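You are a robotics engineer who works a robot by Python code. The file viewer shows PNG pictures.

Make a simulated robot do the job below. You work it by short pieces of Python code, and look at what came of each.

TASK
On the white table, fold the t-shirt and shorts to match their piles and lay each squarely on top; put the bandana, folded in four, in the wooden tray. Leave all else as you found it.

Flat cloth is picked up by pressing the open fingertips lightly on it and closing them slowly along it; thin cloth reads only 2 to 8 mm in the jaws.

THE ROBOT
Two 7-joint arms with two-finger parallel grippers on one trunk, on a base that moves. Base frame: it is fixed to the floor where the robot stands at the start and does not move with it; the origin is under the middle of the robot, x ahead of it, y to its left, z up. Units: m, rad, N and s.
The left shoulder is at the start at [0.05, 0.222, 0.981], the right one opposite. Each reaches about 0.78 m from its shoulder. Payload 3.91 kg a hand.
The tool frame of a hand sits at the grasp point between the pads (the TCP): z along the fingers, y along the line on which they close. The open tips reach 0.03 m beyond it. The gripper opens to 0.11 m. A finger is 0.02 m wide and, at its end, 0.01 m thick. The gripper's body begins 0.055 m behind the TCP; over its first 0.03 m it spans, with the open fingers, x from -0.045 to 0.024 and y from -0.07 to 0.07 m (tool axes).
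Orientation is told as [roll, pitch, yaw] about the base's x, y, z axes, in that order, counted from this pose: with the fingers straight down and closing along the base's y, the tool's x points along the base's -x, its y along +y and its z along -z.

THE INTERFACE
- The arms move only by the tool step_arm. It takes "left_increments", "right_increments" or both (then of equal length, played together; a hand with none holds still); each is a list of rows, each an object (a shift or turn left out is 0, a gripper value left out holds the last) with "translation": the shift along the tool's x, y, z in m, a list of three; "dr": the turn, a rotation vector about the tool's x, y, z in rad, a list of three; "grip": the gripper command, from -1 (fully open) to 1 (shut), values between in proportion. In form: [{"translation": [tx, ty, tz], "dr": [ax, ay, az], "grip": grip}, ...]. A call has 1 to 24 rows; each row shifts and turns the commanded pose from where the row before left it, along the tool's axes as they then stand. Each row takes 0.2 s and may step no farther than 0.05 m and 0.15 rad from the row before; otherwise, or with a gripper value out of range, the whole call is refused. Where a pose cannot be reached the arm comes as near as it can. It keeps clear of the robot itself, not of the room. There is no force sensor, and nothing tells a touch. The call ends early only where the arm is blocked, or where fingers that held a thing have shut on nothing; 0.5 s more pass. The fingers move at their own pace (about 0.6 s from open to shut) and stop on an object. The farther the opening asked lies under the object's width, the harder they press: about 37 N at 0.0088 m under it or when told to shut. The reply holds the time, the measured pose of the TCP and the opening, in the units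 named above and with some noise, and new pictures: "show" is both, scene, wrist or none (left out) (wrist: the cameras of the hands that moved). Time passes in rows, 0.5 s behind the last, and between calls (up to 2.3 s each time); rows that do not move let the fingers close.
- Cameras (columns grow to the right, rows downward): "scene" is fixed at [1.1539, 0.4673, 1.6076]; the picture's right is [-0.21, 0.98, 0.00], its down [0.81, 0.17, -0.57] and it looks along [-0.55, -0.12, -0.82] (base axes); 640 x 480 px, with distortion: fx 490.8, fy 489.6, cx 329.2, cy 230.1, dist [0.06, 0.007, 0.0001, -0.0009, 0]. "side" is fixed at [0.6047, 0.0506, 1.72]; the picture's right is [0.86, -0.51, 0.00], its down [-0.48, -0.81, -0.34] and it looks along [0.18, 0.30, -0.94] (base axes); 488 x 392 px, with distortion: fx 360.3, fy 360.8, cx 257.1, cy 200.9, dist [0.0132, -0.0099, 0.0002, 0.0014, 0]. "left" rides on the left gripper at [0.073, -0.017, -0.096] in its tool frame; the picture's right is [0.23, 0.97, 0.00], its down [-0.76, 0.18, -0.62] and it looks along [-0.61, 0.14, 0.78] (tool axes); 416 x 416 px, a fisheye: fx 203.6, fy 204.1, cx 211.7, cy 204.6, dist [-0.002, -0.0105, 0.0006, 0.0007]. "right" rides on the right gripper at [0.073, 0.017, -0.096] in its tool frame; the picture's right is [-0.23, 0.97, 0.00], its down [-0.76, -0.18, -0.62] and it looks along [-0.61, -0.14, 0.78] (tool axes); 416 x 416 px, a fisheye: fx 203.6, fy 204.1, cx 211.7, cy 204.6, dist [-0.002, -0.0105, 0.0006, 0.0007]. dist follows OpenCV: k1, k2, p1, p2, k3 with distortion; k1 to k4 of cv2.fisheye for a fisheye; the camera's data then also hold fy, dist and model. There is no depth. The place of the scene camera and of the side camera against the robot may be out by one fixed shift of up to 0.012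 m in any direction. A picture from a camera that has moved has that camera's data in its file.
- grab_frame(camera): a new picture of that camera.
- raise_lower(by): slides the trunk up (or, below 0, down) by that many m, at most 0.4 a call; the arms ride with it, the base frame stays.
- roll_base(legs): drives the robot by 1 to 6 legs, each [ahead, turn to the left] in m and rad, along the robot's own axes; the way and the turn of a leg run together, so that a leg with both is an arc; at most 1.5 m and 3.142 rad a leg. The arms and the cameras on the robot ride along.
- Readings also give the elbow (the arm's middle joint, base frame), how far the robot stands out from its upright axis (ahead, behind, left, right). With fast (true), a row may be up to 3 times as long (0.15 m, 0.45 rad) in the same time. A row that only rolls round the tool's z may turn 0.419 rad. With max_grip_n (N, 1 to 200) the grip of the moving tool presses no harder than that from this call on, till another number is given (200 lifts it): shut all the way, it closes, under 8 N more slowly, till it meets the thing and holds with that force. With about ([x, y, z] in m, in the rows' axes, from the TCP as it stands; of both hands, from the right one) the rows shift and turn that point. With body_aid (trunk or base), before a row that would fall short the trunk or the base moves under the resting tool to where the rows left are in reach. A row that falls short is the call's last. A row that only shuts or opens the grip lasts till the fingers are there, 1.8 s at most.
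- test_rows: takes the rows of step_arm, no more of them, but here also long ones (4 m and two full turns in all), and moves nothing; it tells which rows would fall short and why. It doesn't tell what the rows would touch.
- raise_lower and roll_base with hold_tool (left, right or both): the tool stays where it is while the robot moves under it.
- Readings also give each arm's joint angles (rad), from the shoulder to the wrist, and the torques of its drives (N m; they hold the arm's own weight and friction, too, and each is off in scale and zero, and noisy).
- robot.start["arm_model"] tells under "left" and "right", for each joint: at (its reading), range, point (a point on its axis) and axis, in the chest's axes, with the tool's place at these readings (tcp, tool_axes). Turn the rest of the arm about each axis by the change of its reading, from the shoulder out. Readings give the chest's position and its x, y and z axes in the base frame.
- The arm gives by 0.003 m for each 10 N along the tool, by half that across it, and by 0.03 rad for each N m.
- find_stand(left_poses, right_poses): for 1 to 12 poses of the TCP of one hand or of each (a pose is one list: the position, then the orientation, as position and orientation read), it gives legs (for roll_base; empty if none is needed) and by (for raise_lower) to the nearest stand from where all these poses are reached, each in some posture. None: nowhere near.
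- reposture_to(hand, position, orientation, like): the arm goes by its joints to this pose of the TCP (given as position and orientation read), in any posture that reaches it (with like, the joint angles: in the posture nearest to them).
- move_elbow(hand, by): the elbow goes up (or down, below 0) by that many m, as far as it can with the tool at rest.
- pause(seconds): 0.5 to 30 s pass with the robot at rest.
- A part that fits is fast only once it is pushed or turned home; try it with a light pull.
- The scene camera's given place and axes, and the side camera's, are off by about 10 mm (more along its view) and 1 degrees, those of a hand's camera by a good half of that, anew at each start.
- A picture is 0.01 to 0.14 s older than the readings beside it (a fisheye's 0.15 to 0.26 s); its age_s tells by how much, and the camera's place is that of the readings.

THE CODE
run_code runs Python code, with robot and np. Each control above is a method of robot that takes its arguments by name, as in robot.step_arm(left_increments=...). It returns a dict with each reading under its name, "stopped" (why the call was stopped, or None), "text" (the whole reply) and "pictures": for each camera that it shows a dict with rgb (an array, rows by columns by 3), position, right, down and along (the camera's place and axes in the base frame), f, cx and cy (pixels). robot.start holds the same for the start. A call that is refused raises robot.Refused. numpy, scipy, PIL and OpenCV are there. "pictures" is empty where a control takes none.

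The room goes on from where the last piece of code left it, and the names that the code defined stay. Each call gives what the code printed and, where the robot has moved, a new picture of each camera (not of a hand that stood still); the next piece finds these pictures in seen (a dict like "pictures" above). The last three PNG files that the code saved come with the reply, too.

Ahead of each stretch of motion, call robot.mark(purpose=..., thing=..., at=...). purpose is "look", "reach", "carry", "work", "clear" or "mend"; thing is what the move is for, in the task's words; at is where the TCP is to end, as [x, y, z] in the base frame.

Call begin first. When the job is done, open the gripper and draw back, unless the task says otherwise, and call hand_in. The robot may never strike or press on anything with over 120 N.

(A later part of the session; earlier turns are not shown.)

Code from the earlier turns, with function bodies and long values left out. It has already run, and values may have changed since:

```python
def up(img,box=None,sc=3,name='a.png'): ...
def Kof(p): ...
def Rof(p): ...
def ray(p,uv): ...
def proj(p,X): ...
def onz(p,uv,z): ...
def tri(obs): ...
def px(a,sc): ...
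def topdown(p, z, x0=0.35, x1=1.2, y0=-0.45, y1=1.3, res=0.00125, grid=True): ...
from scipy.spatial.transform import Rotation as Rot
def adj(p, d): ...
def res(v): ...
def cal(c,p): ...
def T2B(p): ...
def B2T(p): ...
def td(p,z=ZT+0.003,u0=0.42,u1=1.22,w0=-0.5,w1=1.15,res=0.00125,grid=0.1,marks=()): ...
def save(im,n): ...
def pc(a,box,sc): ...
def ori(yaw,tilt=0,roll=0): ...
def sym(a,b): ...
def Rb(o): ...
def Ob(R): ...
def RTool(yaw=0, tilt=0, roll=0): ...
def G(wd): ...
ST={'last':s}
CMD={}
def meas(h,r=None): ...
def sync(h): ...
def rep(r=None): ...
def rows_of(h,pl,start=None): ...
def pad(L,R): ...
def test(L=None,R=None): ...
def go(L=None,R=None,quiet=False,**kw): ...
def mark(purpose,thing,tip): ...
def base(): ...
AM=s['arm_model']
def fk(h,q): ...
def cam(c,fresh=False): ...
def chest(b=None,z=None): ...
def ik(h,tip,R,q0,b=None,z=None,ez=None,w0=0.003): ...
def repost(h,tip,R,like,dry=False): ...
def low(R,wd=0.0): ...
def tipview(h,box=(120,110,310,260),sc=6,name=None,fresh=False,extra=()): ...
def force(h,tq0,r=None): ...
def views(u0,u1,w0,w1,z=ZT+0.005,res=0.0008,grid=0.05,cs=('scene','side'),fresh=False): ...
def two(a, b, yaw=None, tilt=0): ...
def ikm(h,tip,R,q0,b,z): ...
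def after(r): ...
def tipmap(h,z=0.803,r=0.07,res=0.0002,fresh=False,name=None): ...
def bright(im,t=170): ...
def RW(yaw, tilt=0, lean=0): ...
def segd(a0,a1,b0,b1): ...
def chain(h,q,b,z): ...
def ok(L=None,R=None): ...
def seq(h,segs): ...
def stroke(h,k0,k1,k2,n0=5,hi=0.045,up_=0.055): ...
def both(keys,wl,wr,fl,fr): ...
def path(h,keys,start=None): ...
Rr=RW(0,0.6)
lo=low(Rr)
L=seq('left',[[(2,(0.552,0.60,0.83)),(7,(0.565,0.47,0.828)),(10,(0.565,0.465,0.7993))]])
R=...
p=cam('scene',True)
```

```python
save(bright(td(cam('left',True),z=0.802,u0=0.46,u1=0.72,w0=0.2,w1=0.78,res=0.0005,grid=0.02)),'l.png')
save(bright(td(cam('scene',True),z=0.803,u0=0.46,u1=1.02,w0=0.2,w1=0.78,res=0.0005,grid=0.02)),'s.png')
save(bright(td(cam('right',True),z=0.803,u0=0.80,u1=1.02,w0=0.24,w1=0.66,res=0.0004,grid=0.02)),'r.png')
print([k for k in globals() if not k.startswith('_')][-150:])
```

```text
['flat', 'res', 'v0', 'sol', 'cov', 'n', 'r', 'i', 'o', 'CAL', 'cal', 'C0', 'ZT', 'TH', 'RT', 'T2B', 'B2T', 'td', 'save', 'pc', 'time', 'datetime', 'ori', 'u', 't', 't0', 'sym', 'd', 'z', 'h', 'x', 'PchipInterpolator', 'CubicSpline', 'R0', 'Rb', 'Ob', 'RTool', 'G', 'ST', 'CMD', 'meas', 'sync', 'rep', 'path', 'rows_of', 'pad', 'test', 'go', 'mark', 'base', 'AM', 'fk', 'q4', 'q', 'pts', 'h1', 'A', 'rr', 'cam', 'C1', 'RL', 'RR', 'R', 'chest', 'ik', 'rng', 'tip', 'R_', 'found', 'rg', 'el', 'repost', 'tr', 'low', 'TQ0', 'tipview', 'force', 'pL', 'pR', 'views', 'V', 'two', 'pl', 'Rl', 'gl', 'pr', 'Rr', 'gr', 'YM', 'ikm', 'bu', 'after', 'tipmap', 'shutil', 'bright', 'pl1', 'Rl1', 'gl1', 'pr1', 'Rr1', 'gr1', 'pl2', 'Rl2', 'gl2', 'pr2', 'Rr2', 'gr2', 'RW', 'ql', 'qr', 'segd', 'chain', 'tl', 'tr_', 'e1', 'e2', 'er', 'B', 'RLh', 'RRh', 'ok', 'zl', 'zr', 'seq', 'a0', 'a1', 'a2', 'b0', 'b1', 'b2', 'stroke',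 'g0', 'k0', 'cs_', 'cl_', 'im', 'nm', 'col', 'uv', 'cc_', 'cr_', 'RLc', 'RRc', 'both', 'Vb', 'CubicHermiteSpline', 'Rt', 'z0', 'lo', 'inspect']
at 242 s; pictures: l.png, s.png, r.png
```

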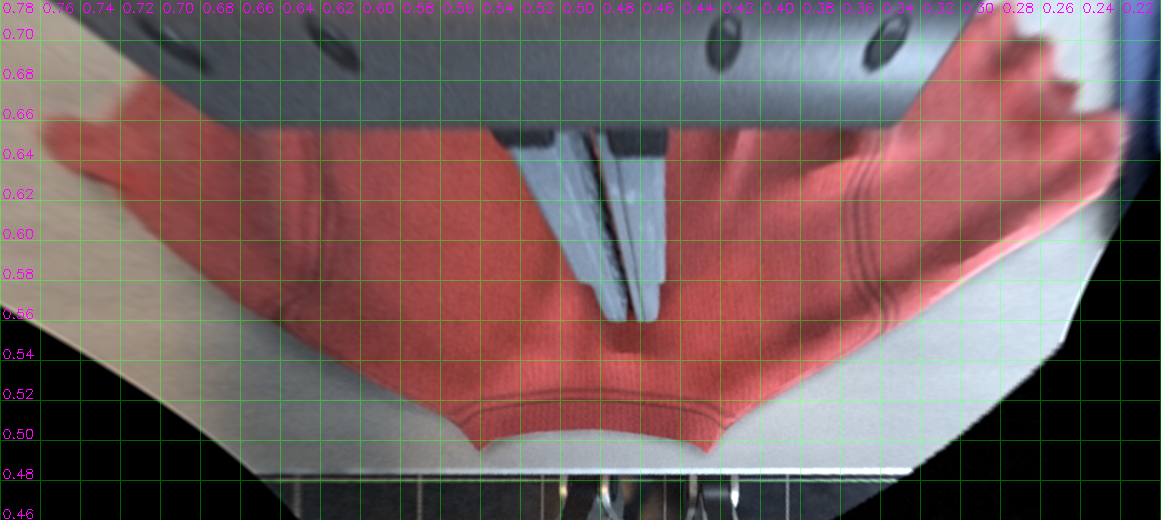

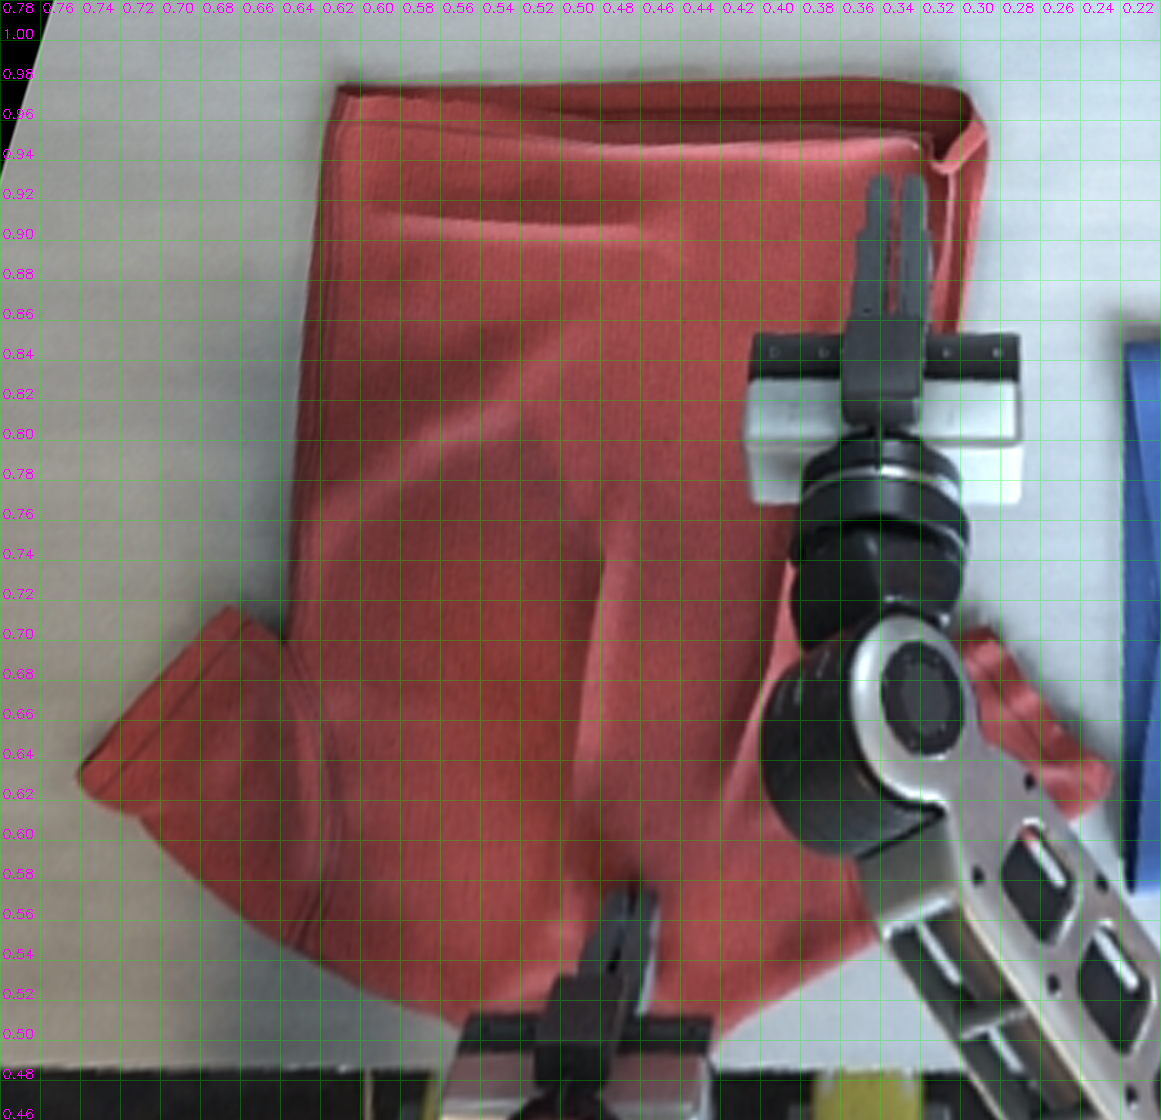

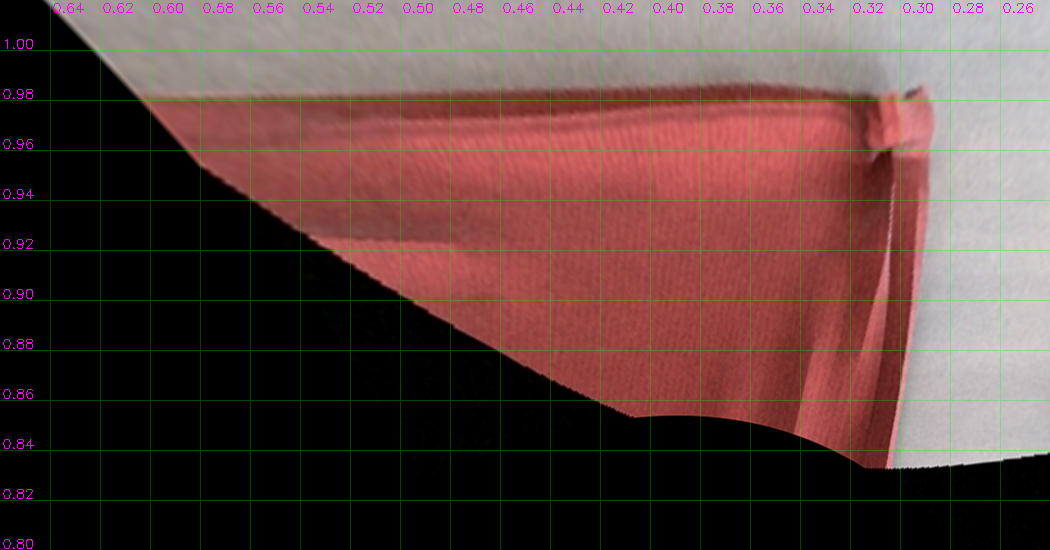

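```python
Rl=RW(0,0.6); lo=low(Rl)
L=seq('left',[[(2,(0.572,0.475,0.835)),(7,(0.75,0.585,0.855),RW(0,0.3)),(12,(0.93,0.583,0.835),Rl),(15,(0.94,0.583,0.8000+lo))],[(1,None),(8,(0.947,0.633,0.8000+lo))],[(1,None),(4,(0.935,0.63,0.855))]])
R=seq('right',[[(6,(0.76,0.31,0.865),RW(0,0.3)),(12,(0.585,0.36,0.83),RW(0)),(15,(0.578,0.362,0.7993))]])
if ok(L,R):
    mark('mend','t-shirt',(0.947,0.633,0.806)); go(L,R)
    views(0.42,1.1,0.15,0.85,res=0.0008,fresh=True)
```

```text
too fast left [(0.02, 0.0), (0.018, 0.0), (0.023, 0.06), (0.042, 0.06), (0.051, 0.06), (0.05, 0.06), (0.04, 0.06), (0.039, 0.06), (0.044, 0.06), (0.042, 0.06), (0.033, 0.06), (0.017, 0.06), (0.01, 0.0), (0.012, 0.0), (0.01, 0.0), (0.0, 0.0), (0.002, 0.0), (0.006, 0.0), (0.008, 0.0), (0.01, 0.0), (0.01, 0.0), (0.009, 0.0), (0.007, 0.0), (0.0, 0.0), (0.011, 0.0), (0.022, 0.0), (0.018, 0.0)]
at 242 s; pictures: none, as the robot has not moved
```

```python
def retime(L=None,R=None,vmax=0.046,wmax=0.135):
    (L,R),n=pad(L,R); need=np.ones(n)
    for h,pl in(('left',L),('right',R)):
        if pl:
            rw=rows_of(h,pl)
            need=np.maximum(need,[max(np.linalg.norm(x['translation'])/vmax,np.linalg.norm(x['dr'])/wmax) for x in rw])
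    if need.max()<=1.06: return L,R
    # stretch each run of too-long rows
    s=[];i=0
    while i<n:
        if need[i]<=1.0: s.append(i+1.0);i+=1;continue
        j=i
        while j<n and need[j]>1.0: j+=1
        T=np.r_[0,np.cumsum(need[i:j])];m=int(np.ceil(T[-1]))
        s+=list(np.interp(np.arange(1,m+1)*T[-1]/m,T,np.arange(i,j+1)));i=j
    out=[]
    for h,pl in(('left',L),('right',R)):
        if not pl: out.append(None);continue
        P=[CMD[h]]+pl;o=[]
        for x in s:
            k=min(int(np.floor(x+1e-9)),n-1);a=x-k;A,B_=P[k],P[k+1]
            o.append((A[0]+a*(B_[0]-A[0]),A[1]@Rot.from_rotvec(a*Rot.from_matrix(A[1].T@B_[1]).as_rotvec()).as_matrix(),A[2]+a*(B_[2]-A[2])))
        out.append(o)
    return out
def run(L,R,purpose,thing,at,dry=False,**kw):
    L,R=retime(L,R)
    if not ok(L,R): print('NOT RUN'); return False
    if dry: return True
    mark(purpose,thing,at); go(L,R,**kw); return True
if run(L,R,'mend','t-shirt',(0.947,0.633,0.806)):
    views(0.42,1.1,0.15,0.85,res=0.0008,fresh=True)
```

```text
left max step 0.044 0.06 rows 28
right max step 0.038 0.05 rows 28
every row is in reach
t 248.6 stopped None base [0.271 0.475] 0.0 chest z 1.0435
  left tip [0.9357 0.63   0.8555] rpy [-0.002 -0.599  0.001] err [ 0.7 -0.   0.5] w 0.0041 q [1.826, 0.417, -2.035, 1.265, 1.408, -0.909, 0.976] elb [0.59 0.81 1.1 ]
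  right tip [0.5791 0.3615 0.8025] rpy [-0.004 -0.002 -0.001] err [ 1.1 -0.5  3.2] w 0.0039 q [1.92, 0.651, -2.016, 2.292, -1.508, 1.223, -1.569] elb [0.56 0.09 1.12]
at 249 s; pictures: scene, right, left, side, v_scene.png, v_side.png
```

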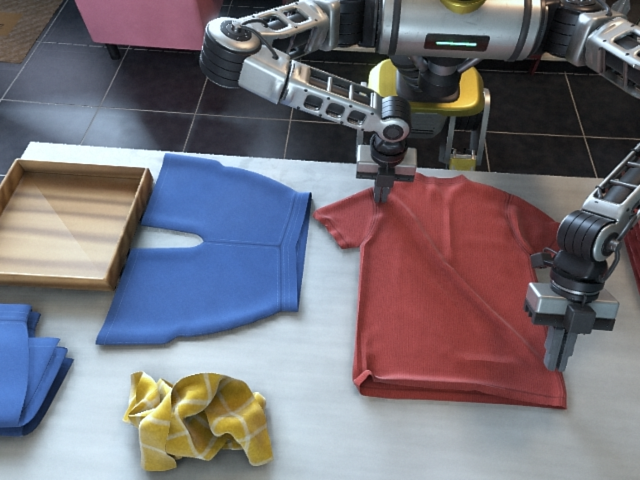

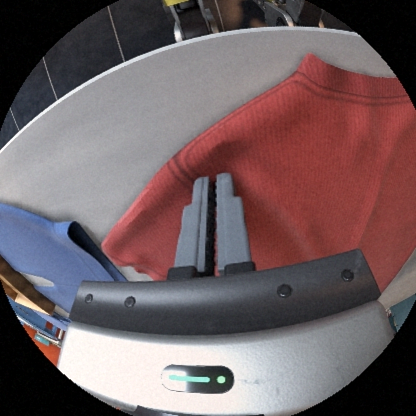

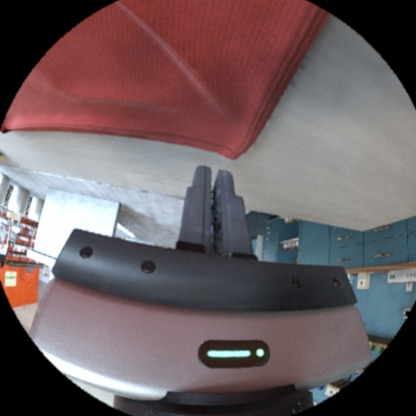

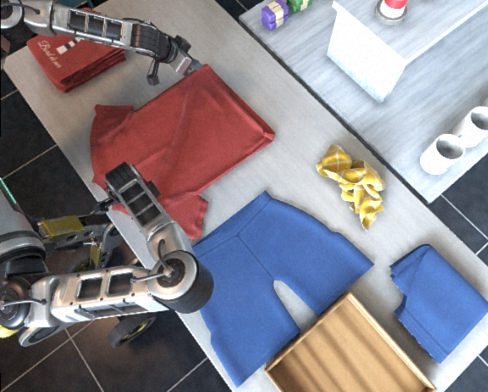

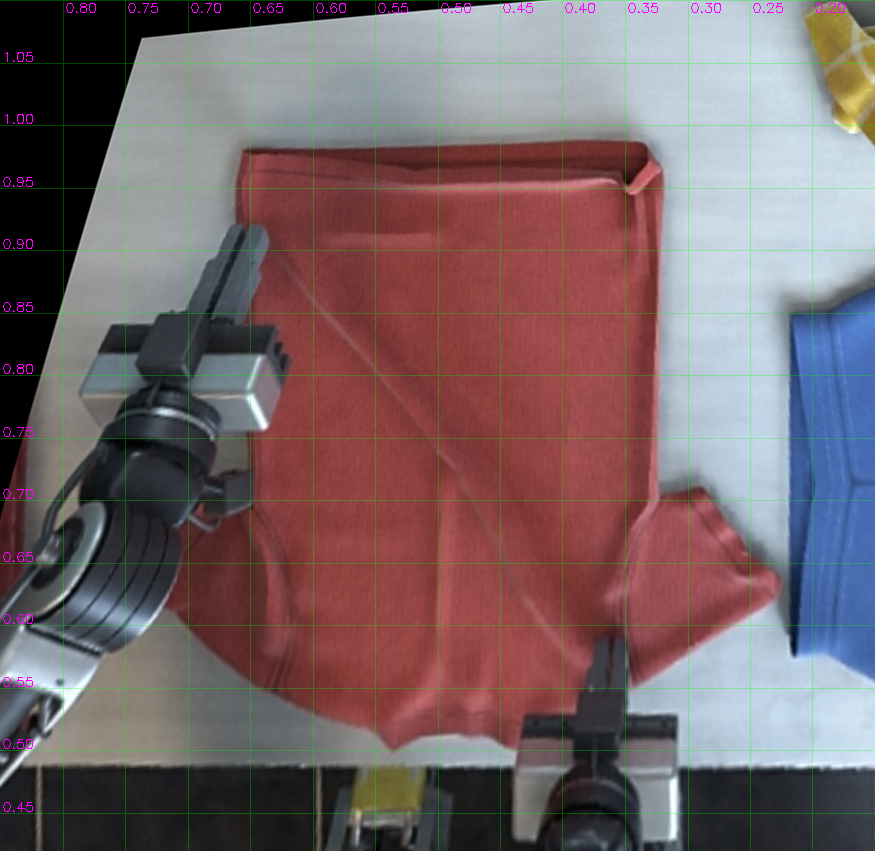

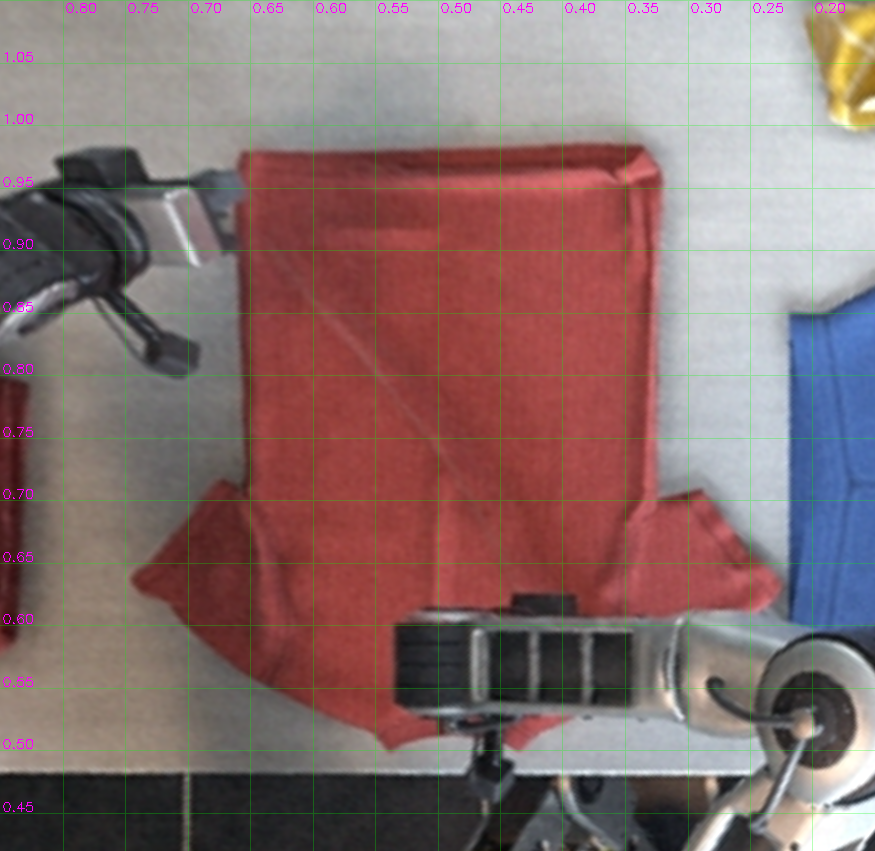

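```python
def evalb(b,keysL,keysR,z=1.042,verbose=False):
    ql=np.array(ST['last']['left_joint angles']);qr=np.array(ST['last']['right_joint angles']);E=0;D=9;out=[]
    for kl,kr in zip(keysL,keysR):
        ql,e1,el=ik('left',np.array(kl[0]),kl[1],ql,b=b,z=z,ez=0.07,w0=0.001)
        qr,e2,er=ik('right',np.array(kr[0]),kr[1],qr,b=b,z=z,ez=0.07,w0=0.001)
        A=chain('left',ql,b,z);B=chain('right',qr,b,z)
        d=min(segd(A[i],A[i+1],B[j],B[j+1]) for i in range(3) for j in range(3))
        out.append((round(e1,3),round(e2,3),round(d,3)))
        if verbose: print(ql.round(2),qr.round(2),np.round(A,2).tolist(),np.round(B,2).tolist())
    return out
kL=[((0.955,0.333,0.805),RW(0,0.6)),((0.955,0.392,0.85),RW(0,0.6,-0.3)),((0.955,0.43,0.82),RW(0,0.6,-0.6))]
kR=[((0.635,0.258,0.80),RW(0)),((0.635,0.392,0.905),RW(0,0.1)),((0.635,0.50,0.82),RW(0,0.2,-0.1))]
for b in [(0.271,0.475,-0.2),(0.271,0.475,-0.3),(0.30,0.47,-0.2),(0.30,0.47,-0.3),(0.33,0.47,-0.15),(0.33,0.47,-0.25),(0.35,0.47,-0.1)]:
    print(b,evalb(b,kL,kR))
print(np.round(AM['left']['range'],2).tolist(),np.round(AM['right']['range'],2).tolist())
```

```text
(0.271, 0.475, -0.2) [(np.float64(0.001), np.float64(0.0), np.float64(0.183)), (np.float64(0.0), np.float64(0.0), np.float64(0.194)), (np.float64(0.0), np.float64(0.0), np.float64(0.179))]
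(0.271, 0.475, -0.3) [(np.float64(0.0), np.float64(0.0), np.float64(0.194)), (np.float64(0.0), np.float64(0.0), np.float64(0.202)), (np.float64(0.0), np.float64(0.0), np.float64(0.192))]
(0.3, 0.47, -0.2) [(np.float64(0.0), np.float64(0.0), np.float64(0.195)), (np.float64(0.0), np.float64(0.0), np.float64(0.205)), (np.float64(0.0), np.float64(0.0), np.float64(0.197))]
(0.3, 0.47, -0.3) [(np.float64(0.0), np.float64(0.0), np.float64(0.203)), (np.float64(0.0), np.float64(0.0), np.float64(0.209)), (np.float64(0.0), np.float64(0.0), np.float64(0.192))]
(0.33, 0.47, -0.15) [(np.float64(0.0), np.float64(0.0), np.float64(0.2)), (np.float64(0.0), np.float64(0.0), np.float64(0.209)), (np.float64(0.0), np.float64(0.0), np.float64(0.2))]
(0.33, 0.47, -0.25) [(np.float64(0.0), np.float64(0.0), np.float64(0.207)), (np.float64(0.0), np.float64(0.0), np.float64(0.212)), (np.float64(0.0), np.float64(0.0), np.float64(0.193))]
(0.35, 0.47, -0.1) [(np.float64(0.0), np.float64(0.0), np.float64(0.203)), (np.float64(0.0), np.float64(0.0), np.float64(0.211)), (np.float64(0.0), np.float64(0.0), np.float64(0.202))]
[[-1.15, 2.97], [-0.4, 2.57], [-2.57, 2.57], [0.03, 2.51], [-2.86, 2.86], [-2.01, 2.01], [-3.0, 3.0]] [[-1.15, 2.97], [-0.4, 2.57], [-2.57, 2.57], [0.03, 2.51], [-2.86, 2.86], [-2.01, 2.01], [-3.0, 3.0]]
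at 249 s; pictures: none, as the robot has not moved
```

```python
mir=lambda k:((k[0][0],0.97-k[0][1],k[0][2]),np.diag([1,-1,1])@k[1]@np.diag([1,-1,1]))
for b in [(0.335,0.475,0),(0.345,0.475,0),(0.355,0.475,0)]:
    print(b,np.array(evalb(b,kL,kR)).tolist(),np.array(evalb(b,[mir(k) for k in kR],[mir(k) for k in kL])).tolist())
evalb((0.345,0.475,0),kL,kR,verbose=True)
evalb((0.345,0.475,0),[mir(k) for k in kR],[mir(k) for k in kL],verbose=True)
```

```text
(0.335, 0.475, 0) [[0.007, 0.0, 0.202], [0.0, 0.0, 0.203], [0.0, 0.0, 0.194]] [[0.0, 0.02, 0.204], [0.0, 0.0, 0.202], [0.0, 0.0, 0.195]]
(0.345, 0.475, 0) [[0.002, 0.0, 0.203], [0.0, 0.0, 0.206], [0.0, 0.0, 0.2]] [[0.0, 0.016, 0.205], [0.0, 0.0, 0.205], [0.0, 0.0, 0.201]]
(0.355, 0.475, 0) [[0.001, 0.0, 0.205], [0.0, 0.0, 0.208], [0.0, 0.0, 0.204]] [[0.0, 0.011, 0.206], [0.0, 0.0, 0.208], [0.0, 0.0, 0.205]]
[ 1.52 -0.38 -1.77  0.64  1.13 -1.15  1.18] [ 2.1   1.06 -2.25  2.43 -1.56  1.25 -1.85] [[0.39, 0.7, 1.04], [0.66, 0.57, 1.03], [0.83, 0.34, 0.99], [0.94, 0.33, 0.83]] [[0.39, 0.25, 1.04], [0.54, 0.0, 1.11], [0.63, 0.26, 1.02], [0.64, 0.26, 0.83]]
[ 1.83  0.   -2.05  1.22  1.43 -0.78  1.5 ] [ 1.85  0.58 -1.49  2.32 -1.34  1.6  -1.4 ] [[0.39, 0.7, 1.04], [0.68, 0.68, 1.11], [0.83, 0.45, 1.02], [0.94, 0.4, 0.87]] [[0.39, 0.25, 1.04], [0.64, 0.11, 1.11], [0.61, 0.39, 1.12], [0.63, 0.39, 0.93]]
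[ 1.85  0.19 -2.24  1.41  1.2  -0.33  1.87] [ 1.82  0.04 -1.77  2.07 -1.58  1.46 -1.14] [[0.39, 0.7, 1.04], [0.68, 0.74, 1.11], [0.83, 0.53, 0.97], [0.94, 0.44, 0.84]] [[0.39, 0.25, 1.04], [0.68, 0.26, 1.11], [0.59, 0.52, 1.03], [0.63, 0.5, 0.85]]
[ 2.18  1.13 -2.34  2.43  1.58 -1.25  1.2 ] [ 1.45 -0.38 -1.6   0.67 -2.2   1.19 -1.97] [[0.39, 0.7, 1.04], [0.52, 0.96, 1.11], [0.63, 0.71, 1.02], [0.64, 0.71, 0.83]] [[0.39, 0.25, 1.04], [0.66, 0.38, 1.01], [0.82, 0.62, 0.99], [0.93, 0.63, 0.83]]
[ 1.87  0.67 -1.51  2.35  1.81 -1.59  1.69] [ 1.83 -0.07 -2.06  1.15 -1.68  0.78 -1.66] [[0.39, 0.7, 1.04], [0.63, 0.87, 1.11], [0.61, 0.58, 1.12], [0.63, 0.58, 0.93]] [[0.39, 0.25, 1.04], [0.68, 0.29, 1.11], [0.83, 0.52, 1.02], [0.94, 0.57, 0.87]]
[ 1.82  0.11 -1.78  2.14  1.55 -1.46  2.  ] [ 1.84  0.12 -2.25  1.37 -1.92  0.34 -1.25] [[0.39, 0.7, 1.04], [0.68, 0.71, 1.11], [0.59, 0.45, 1.03], [0.63, 0.47, 0.85]] [[0.39, 0.25, 1.04], [0.68, 0.23, 1.11], [0.83, 0.44, 0.97], [0.94, 0.53, 0.84]]
at 249 s; pictures: none, as the robot has not moved
```

```python
def legpose(legs,b=None):
    (bp,hd)=base() if b is None else (np.array(b[:2]),b[2]); bp=np.array(bp,float)
    for d,a in legs:
        ch=d if abs(a)<1e-6 else d*np.sin(a/2)/(a/2)
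        bp=bp+ch*np.array([np.cos(hd+a/2),np.sin(hd+a/2)]); hd+=a
    return bp,hd
def pre(tip,R,legs):
    # where the hand must be now, so that the drive takes it to (tip,R)
    b0,h0=base(); b1,h1=legpose(legs); Q=Rot.from_euler('z',h0-h1).as_matrix()
    return np.r_[b0,0]+Q@(np.array(tip)-np.r_[b1,0]),Q@R
legs=[[0.07,-0.16]]
pL_,RL_=pre((0.935,0.345,0.86),RW(0,0.6),legs); pR_,RR_=pre((0.64,0.262,0.86),RW(0),legs)
print(pL_,pR_)
L=path('left',[(8,pL_,RL_,0.04)])
R=path('right',[(2,(0.578,0.355,0.835)),(8,pR_,RR_,0.035)])
if run(L,R,'reach','t-shirt',(0.95,0.333,0.805)):
    after(robot.roll_base(legs=legs))
    tipmap('left',r=0.08,fresh=True); tipmap('right',r=0.08,fresh=True)
    views(0.45,1.05,0.15,0.8,res=0.0007,fresh=True,cs=('scene',))
```

```text
[0.87750195 0.44691071 0.86      ] [0.59949332 0.31797197 0.86      ]
left max step 0.024 0.02 rows 8
right max step 0.02 0.027 rows 8
every row is in reach
t 250.6 stopped None base [0.271 0.475] 0.0 chest z 1.0424
  left tip [0.8782 0.4465 0.8597] rpy [-0.    -0.599  0.162] err [ 0.7 -0.4 -0.3] w 0.04 q [1.82, -0.058, -1.976, 1.143, 1.367, -1.178, 1.457] elb [0.61 0.67 1.11]
  right tip [0.5998 0.3168 0.8612] rpy [0.004 0.    0.156] err [ 0.3 -1.1  1.2] w 0.0349 q [2.051, 0.85, -1.946, 2.26, -1.33, 1.37, -1.967] elb [0.51 0.05 1.13]
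t 251.9 stopped None base [0.342 0.472] -0.158 chest z 1.0424
  left tip [0.9358 0.3446 0.8595] rpy [ 0.    -0.599  0.001] err [0. 0. 0.] w 0.04 q [1.82, -0.056, -1.976, 1.145, 1.365, -1.176, 1.456] elb [0.71 0.61 1.11]
  right tip [0.6405 0.2611 0.8609] rpy [ 0.002  0.    -0.004] err [0. 0. 0.] w 0.0349 q [2.051, 0.848, -1.948, 2.26, -1.33, 1.37, -1.965] elb [0.51 0.01 1.13]
at 252 s; pictures: scene, right, left, side, m_left.png, m_right.png, v_scene.png
```

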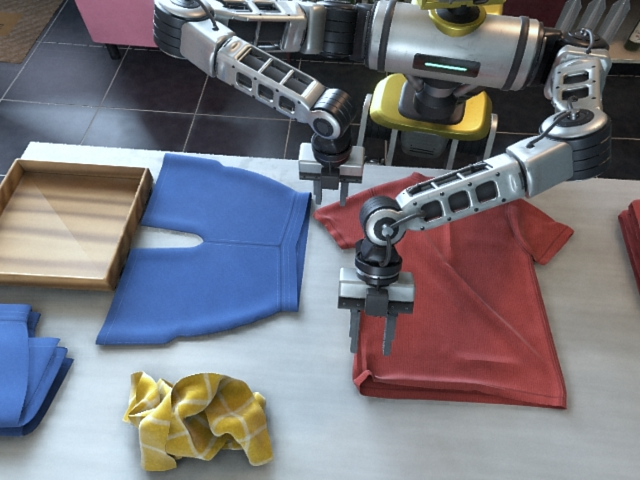

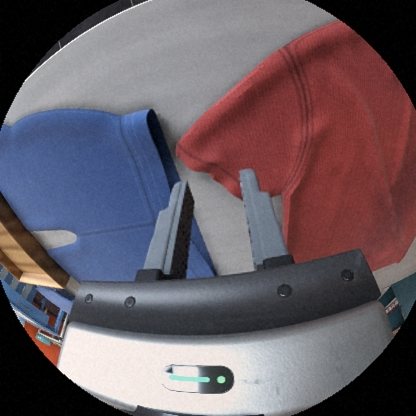

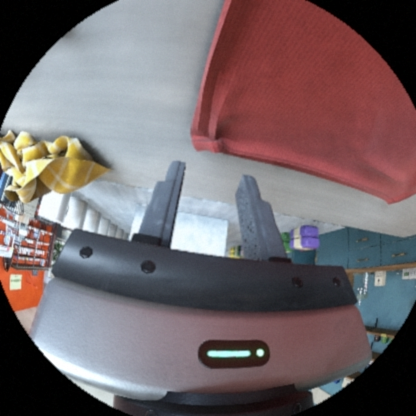

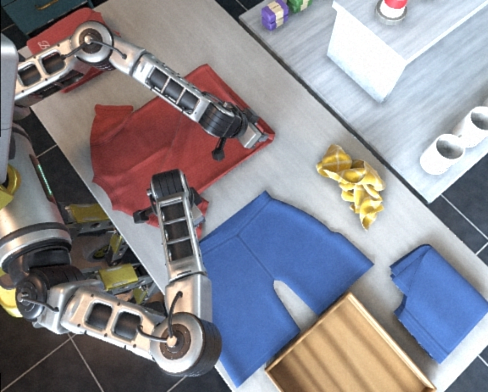

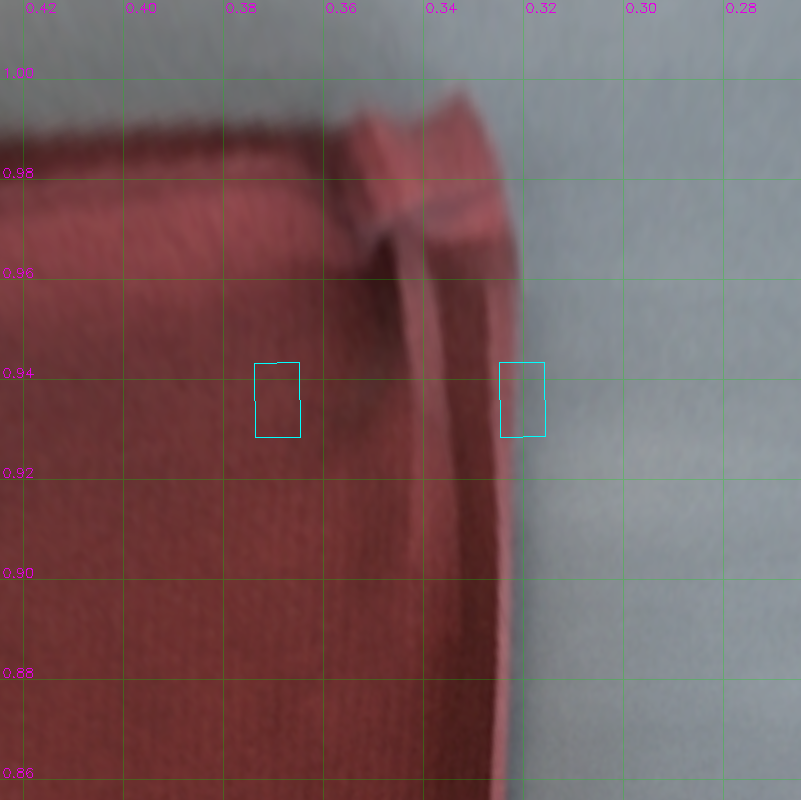

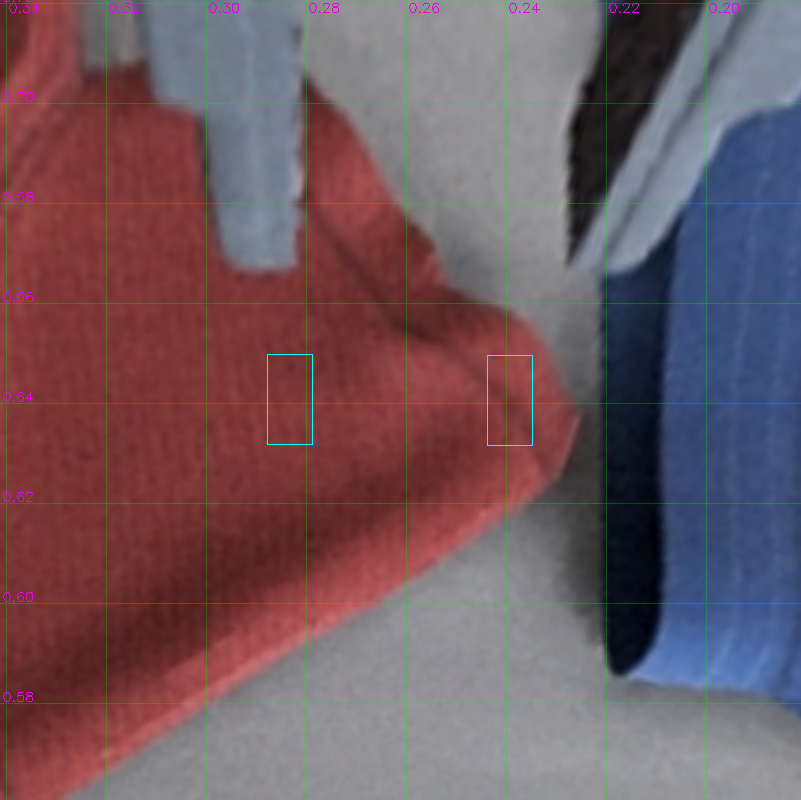

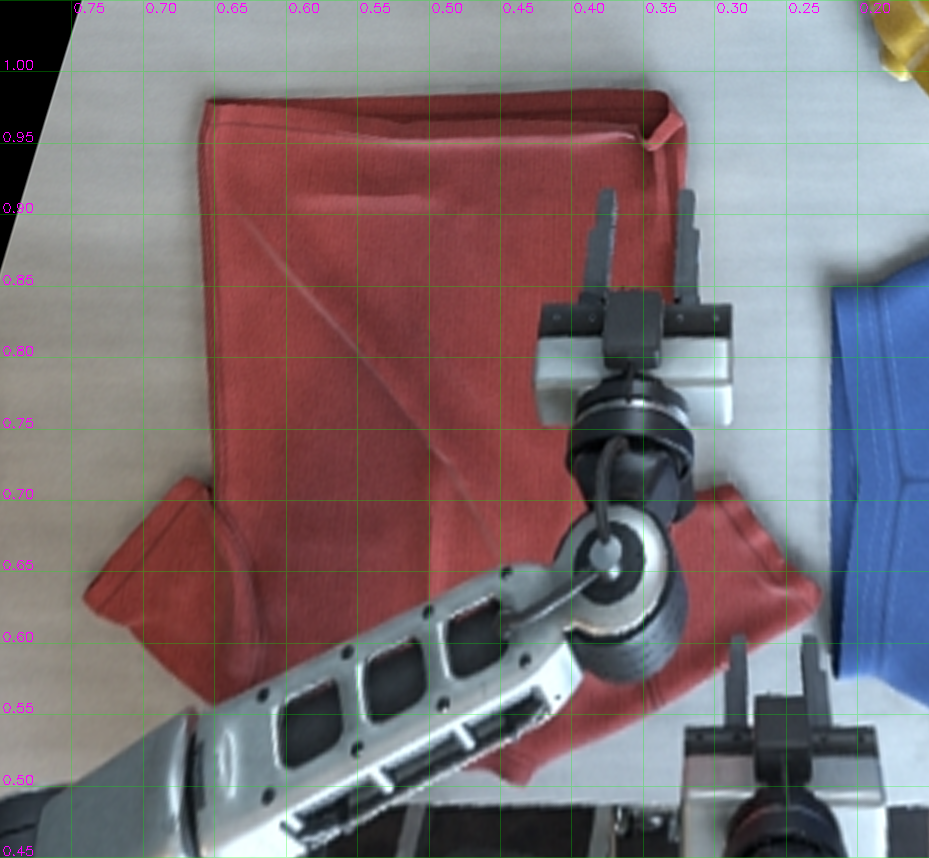

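```python
Rl=RW(0,0.6); lo=low(Rl)
L=seq('left',[[(3,(0.957,0.336,0.828),Rl,0.04),(6,(0.960,0.336,0.8002+lo))],[(1,None),(8,(0.960,0.354,0.8002+lo),Rl,0.0),(10,None)]])
R=seq('right',[[(3,(0.637,0.264,0.825),RW(0),0.035),(6,(0.637,0.264,0.8))],[(1,None),(8,(0.637,0.2795,0.8),RW(0),0.0),(10,None)]])
if run(L,R,'reach','t-shirt',(0.96,0.354,0.806)):
    up(bright(cam('left',True)['rgb']),(60,60,360,300),3,'l.png'); up(bright(cam('right',True)['rgb']),(60,60,360,300),3,'r.png')
    views(0.45,1.05,0.15,0.8,res=0.0007,fresh=True,cs=('scene',))
```

```text
left max step 0.015 0.001 rows 16
right max step 0.013 0.001 rows 16
every row is in reach
t 255.1 stopped None base [0.342 0.472] -0.159 chest z 1.0427
  left tip [0.9597 0.3534 0.8074] rpy [ 0.    -0.597 -0.004] err [-0.3 -0.6  1.5] w 0.0034 q [1.691, -0.066, -2.004, 1.031, 1.292, -1.093, 1.414] elb [0.71 0.6  1.07]
  right tip [0.6377 0.2784 0.8025] rpy [-0.005 -0.005 -0.001] err [ 0.7 -1.1  2.5] w 0.0022 q [1.916, 0.759, -2.026, 2.276, -1.518, 1.253, -1.845] elb [0.54 0.02 1.11]
at 255 s; pictures: scene, right, left, side, l.png, r.png, v_scene.png
```

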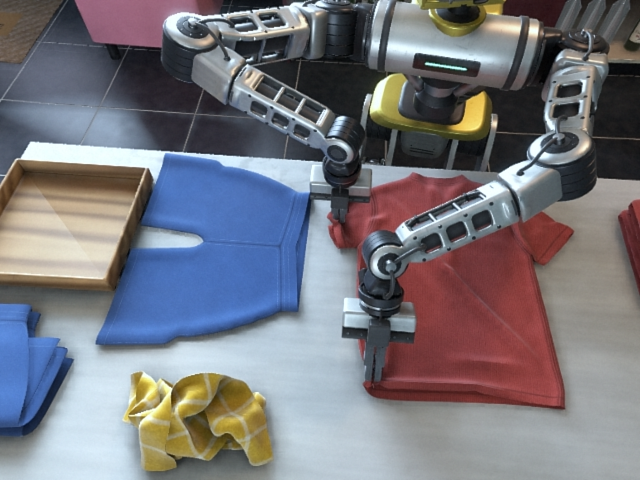

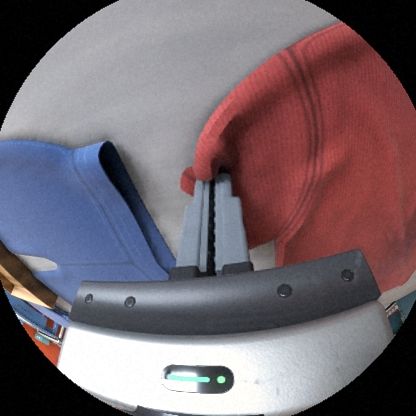

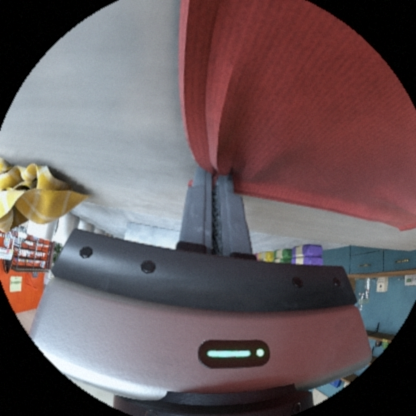

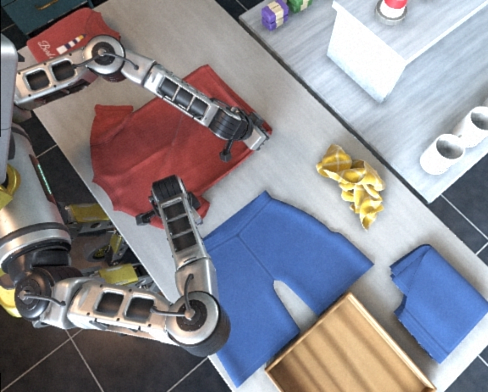

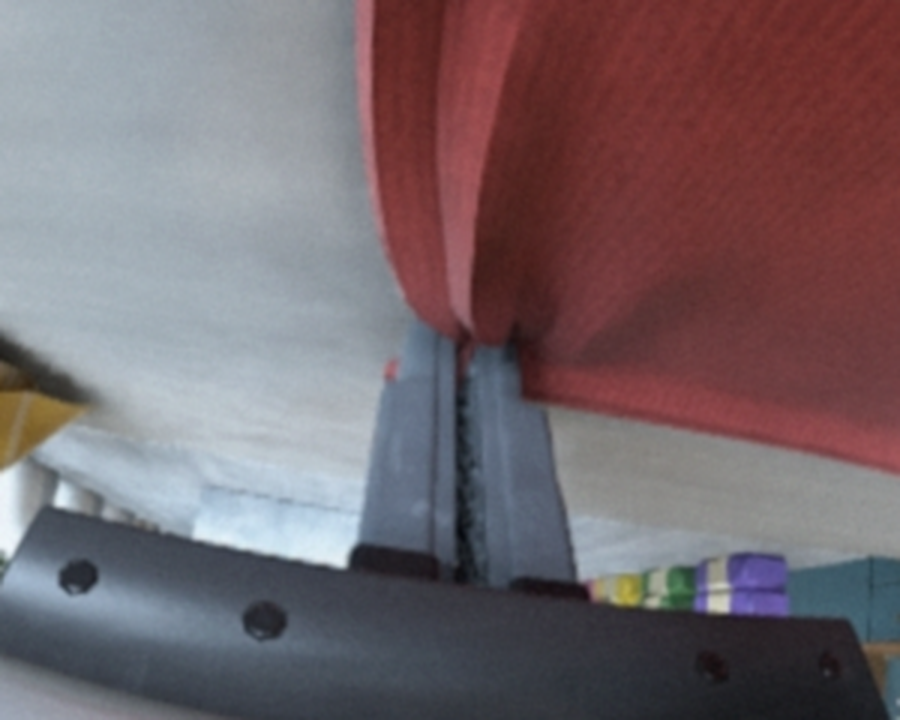

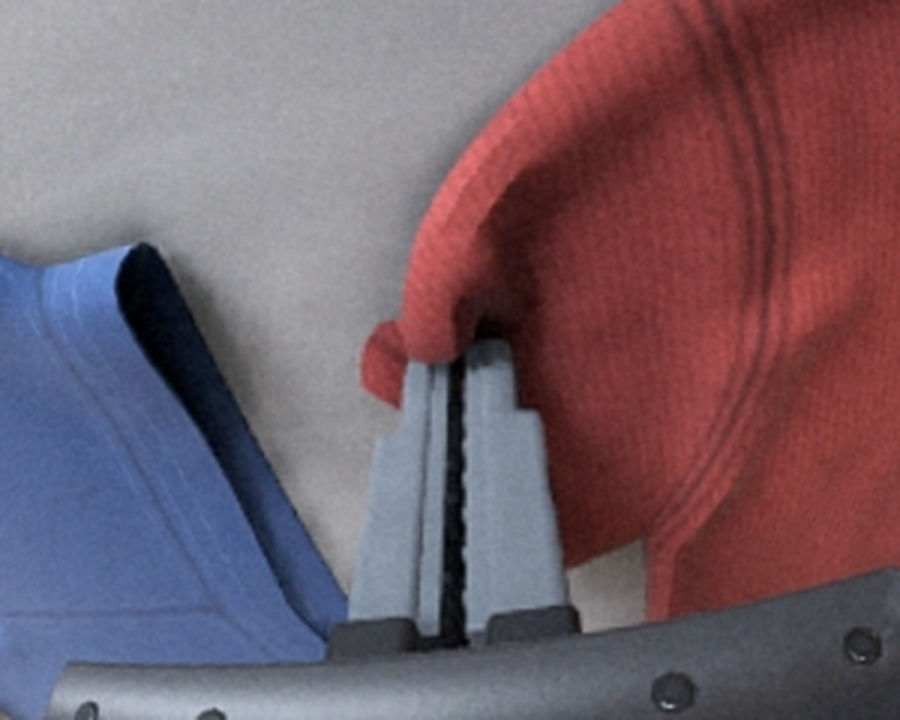

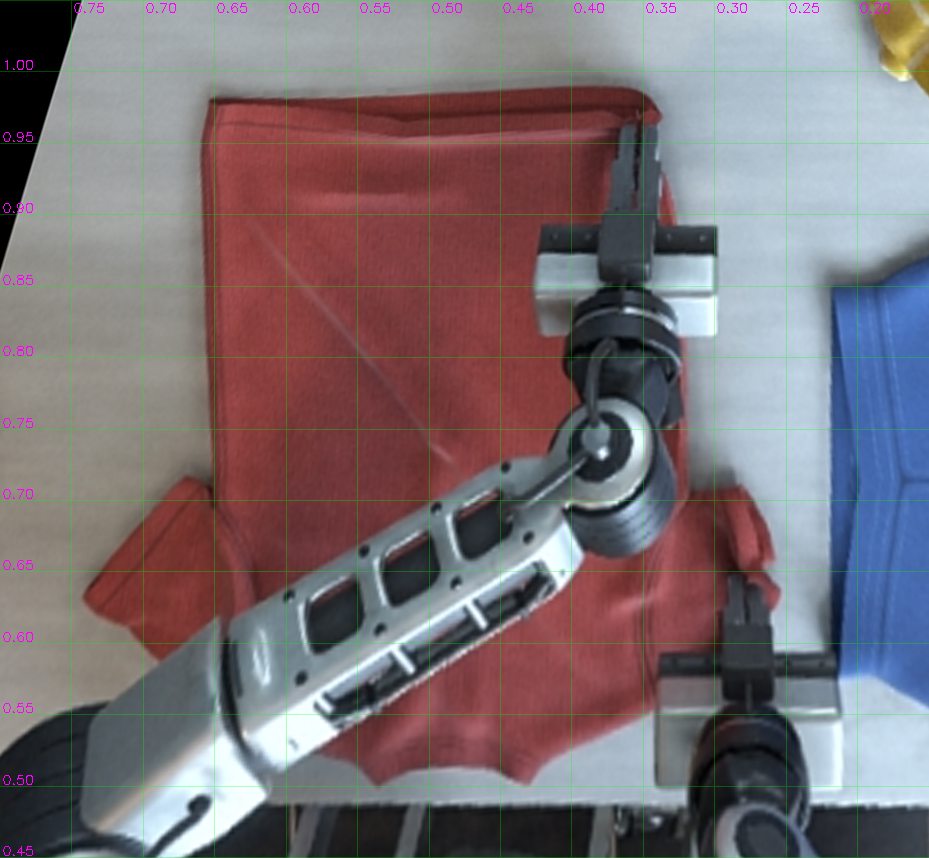

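```python
L=path('left',[(4,(0.960,0.366,0.828),RW(0,0.6,-0.15)),(9,(0.960,0.394,0.846),RW(0,0.6,-0.45))])
R=path('right',[(4,(0.637,0.315,0.855),RW(0,0,-0.15)),(9,(0.637,0.395,0.898),RW(0,0.05,-0.3))])
if run(L,R,'work','t-shirt',(0.637,0.492,0.82)):
    up(bright(cam('left',True)['rgb']),None,2,'l.png'); up(bright(cam('right',True)['rgb']),None,2,'r.png')
    up(cam('scene',True)['rgb'],(300,140,600,420),3.5,'s.png')
```

```text
left max step 0.008 0.06 rows 9
right max step 0.021 0.038 rows 9
every row is in reach
t 258.0 stopped None base [0.342 0.472] -0.159 chest z 1.0416
  left tip [0.9591 0.394  0.8456] rpy [-0.531 -0.534  0.286] err [-0.9  0.  -0.4] w 0.0032 q [1.758, 0.356, -1.951, 1.473, 1.162, -0.754, 1.689] elb [0.72 0.73 1.09]
  right tip [0.6367 0.3958 0.898 ] rpy [-0.297 -0.045  0.012] err [-0.3  0.8  0. ] w 0.0021 q [2.108, 0.138, -1.785, 1.998, -1.164, 1.548, -1.566] elb [0.61 0.18 1.19]
at 258 s; pictures: scene, right, left, side, l.png, r.png, s.png
```

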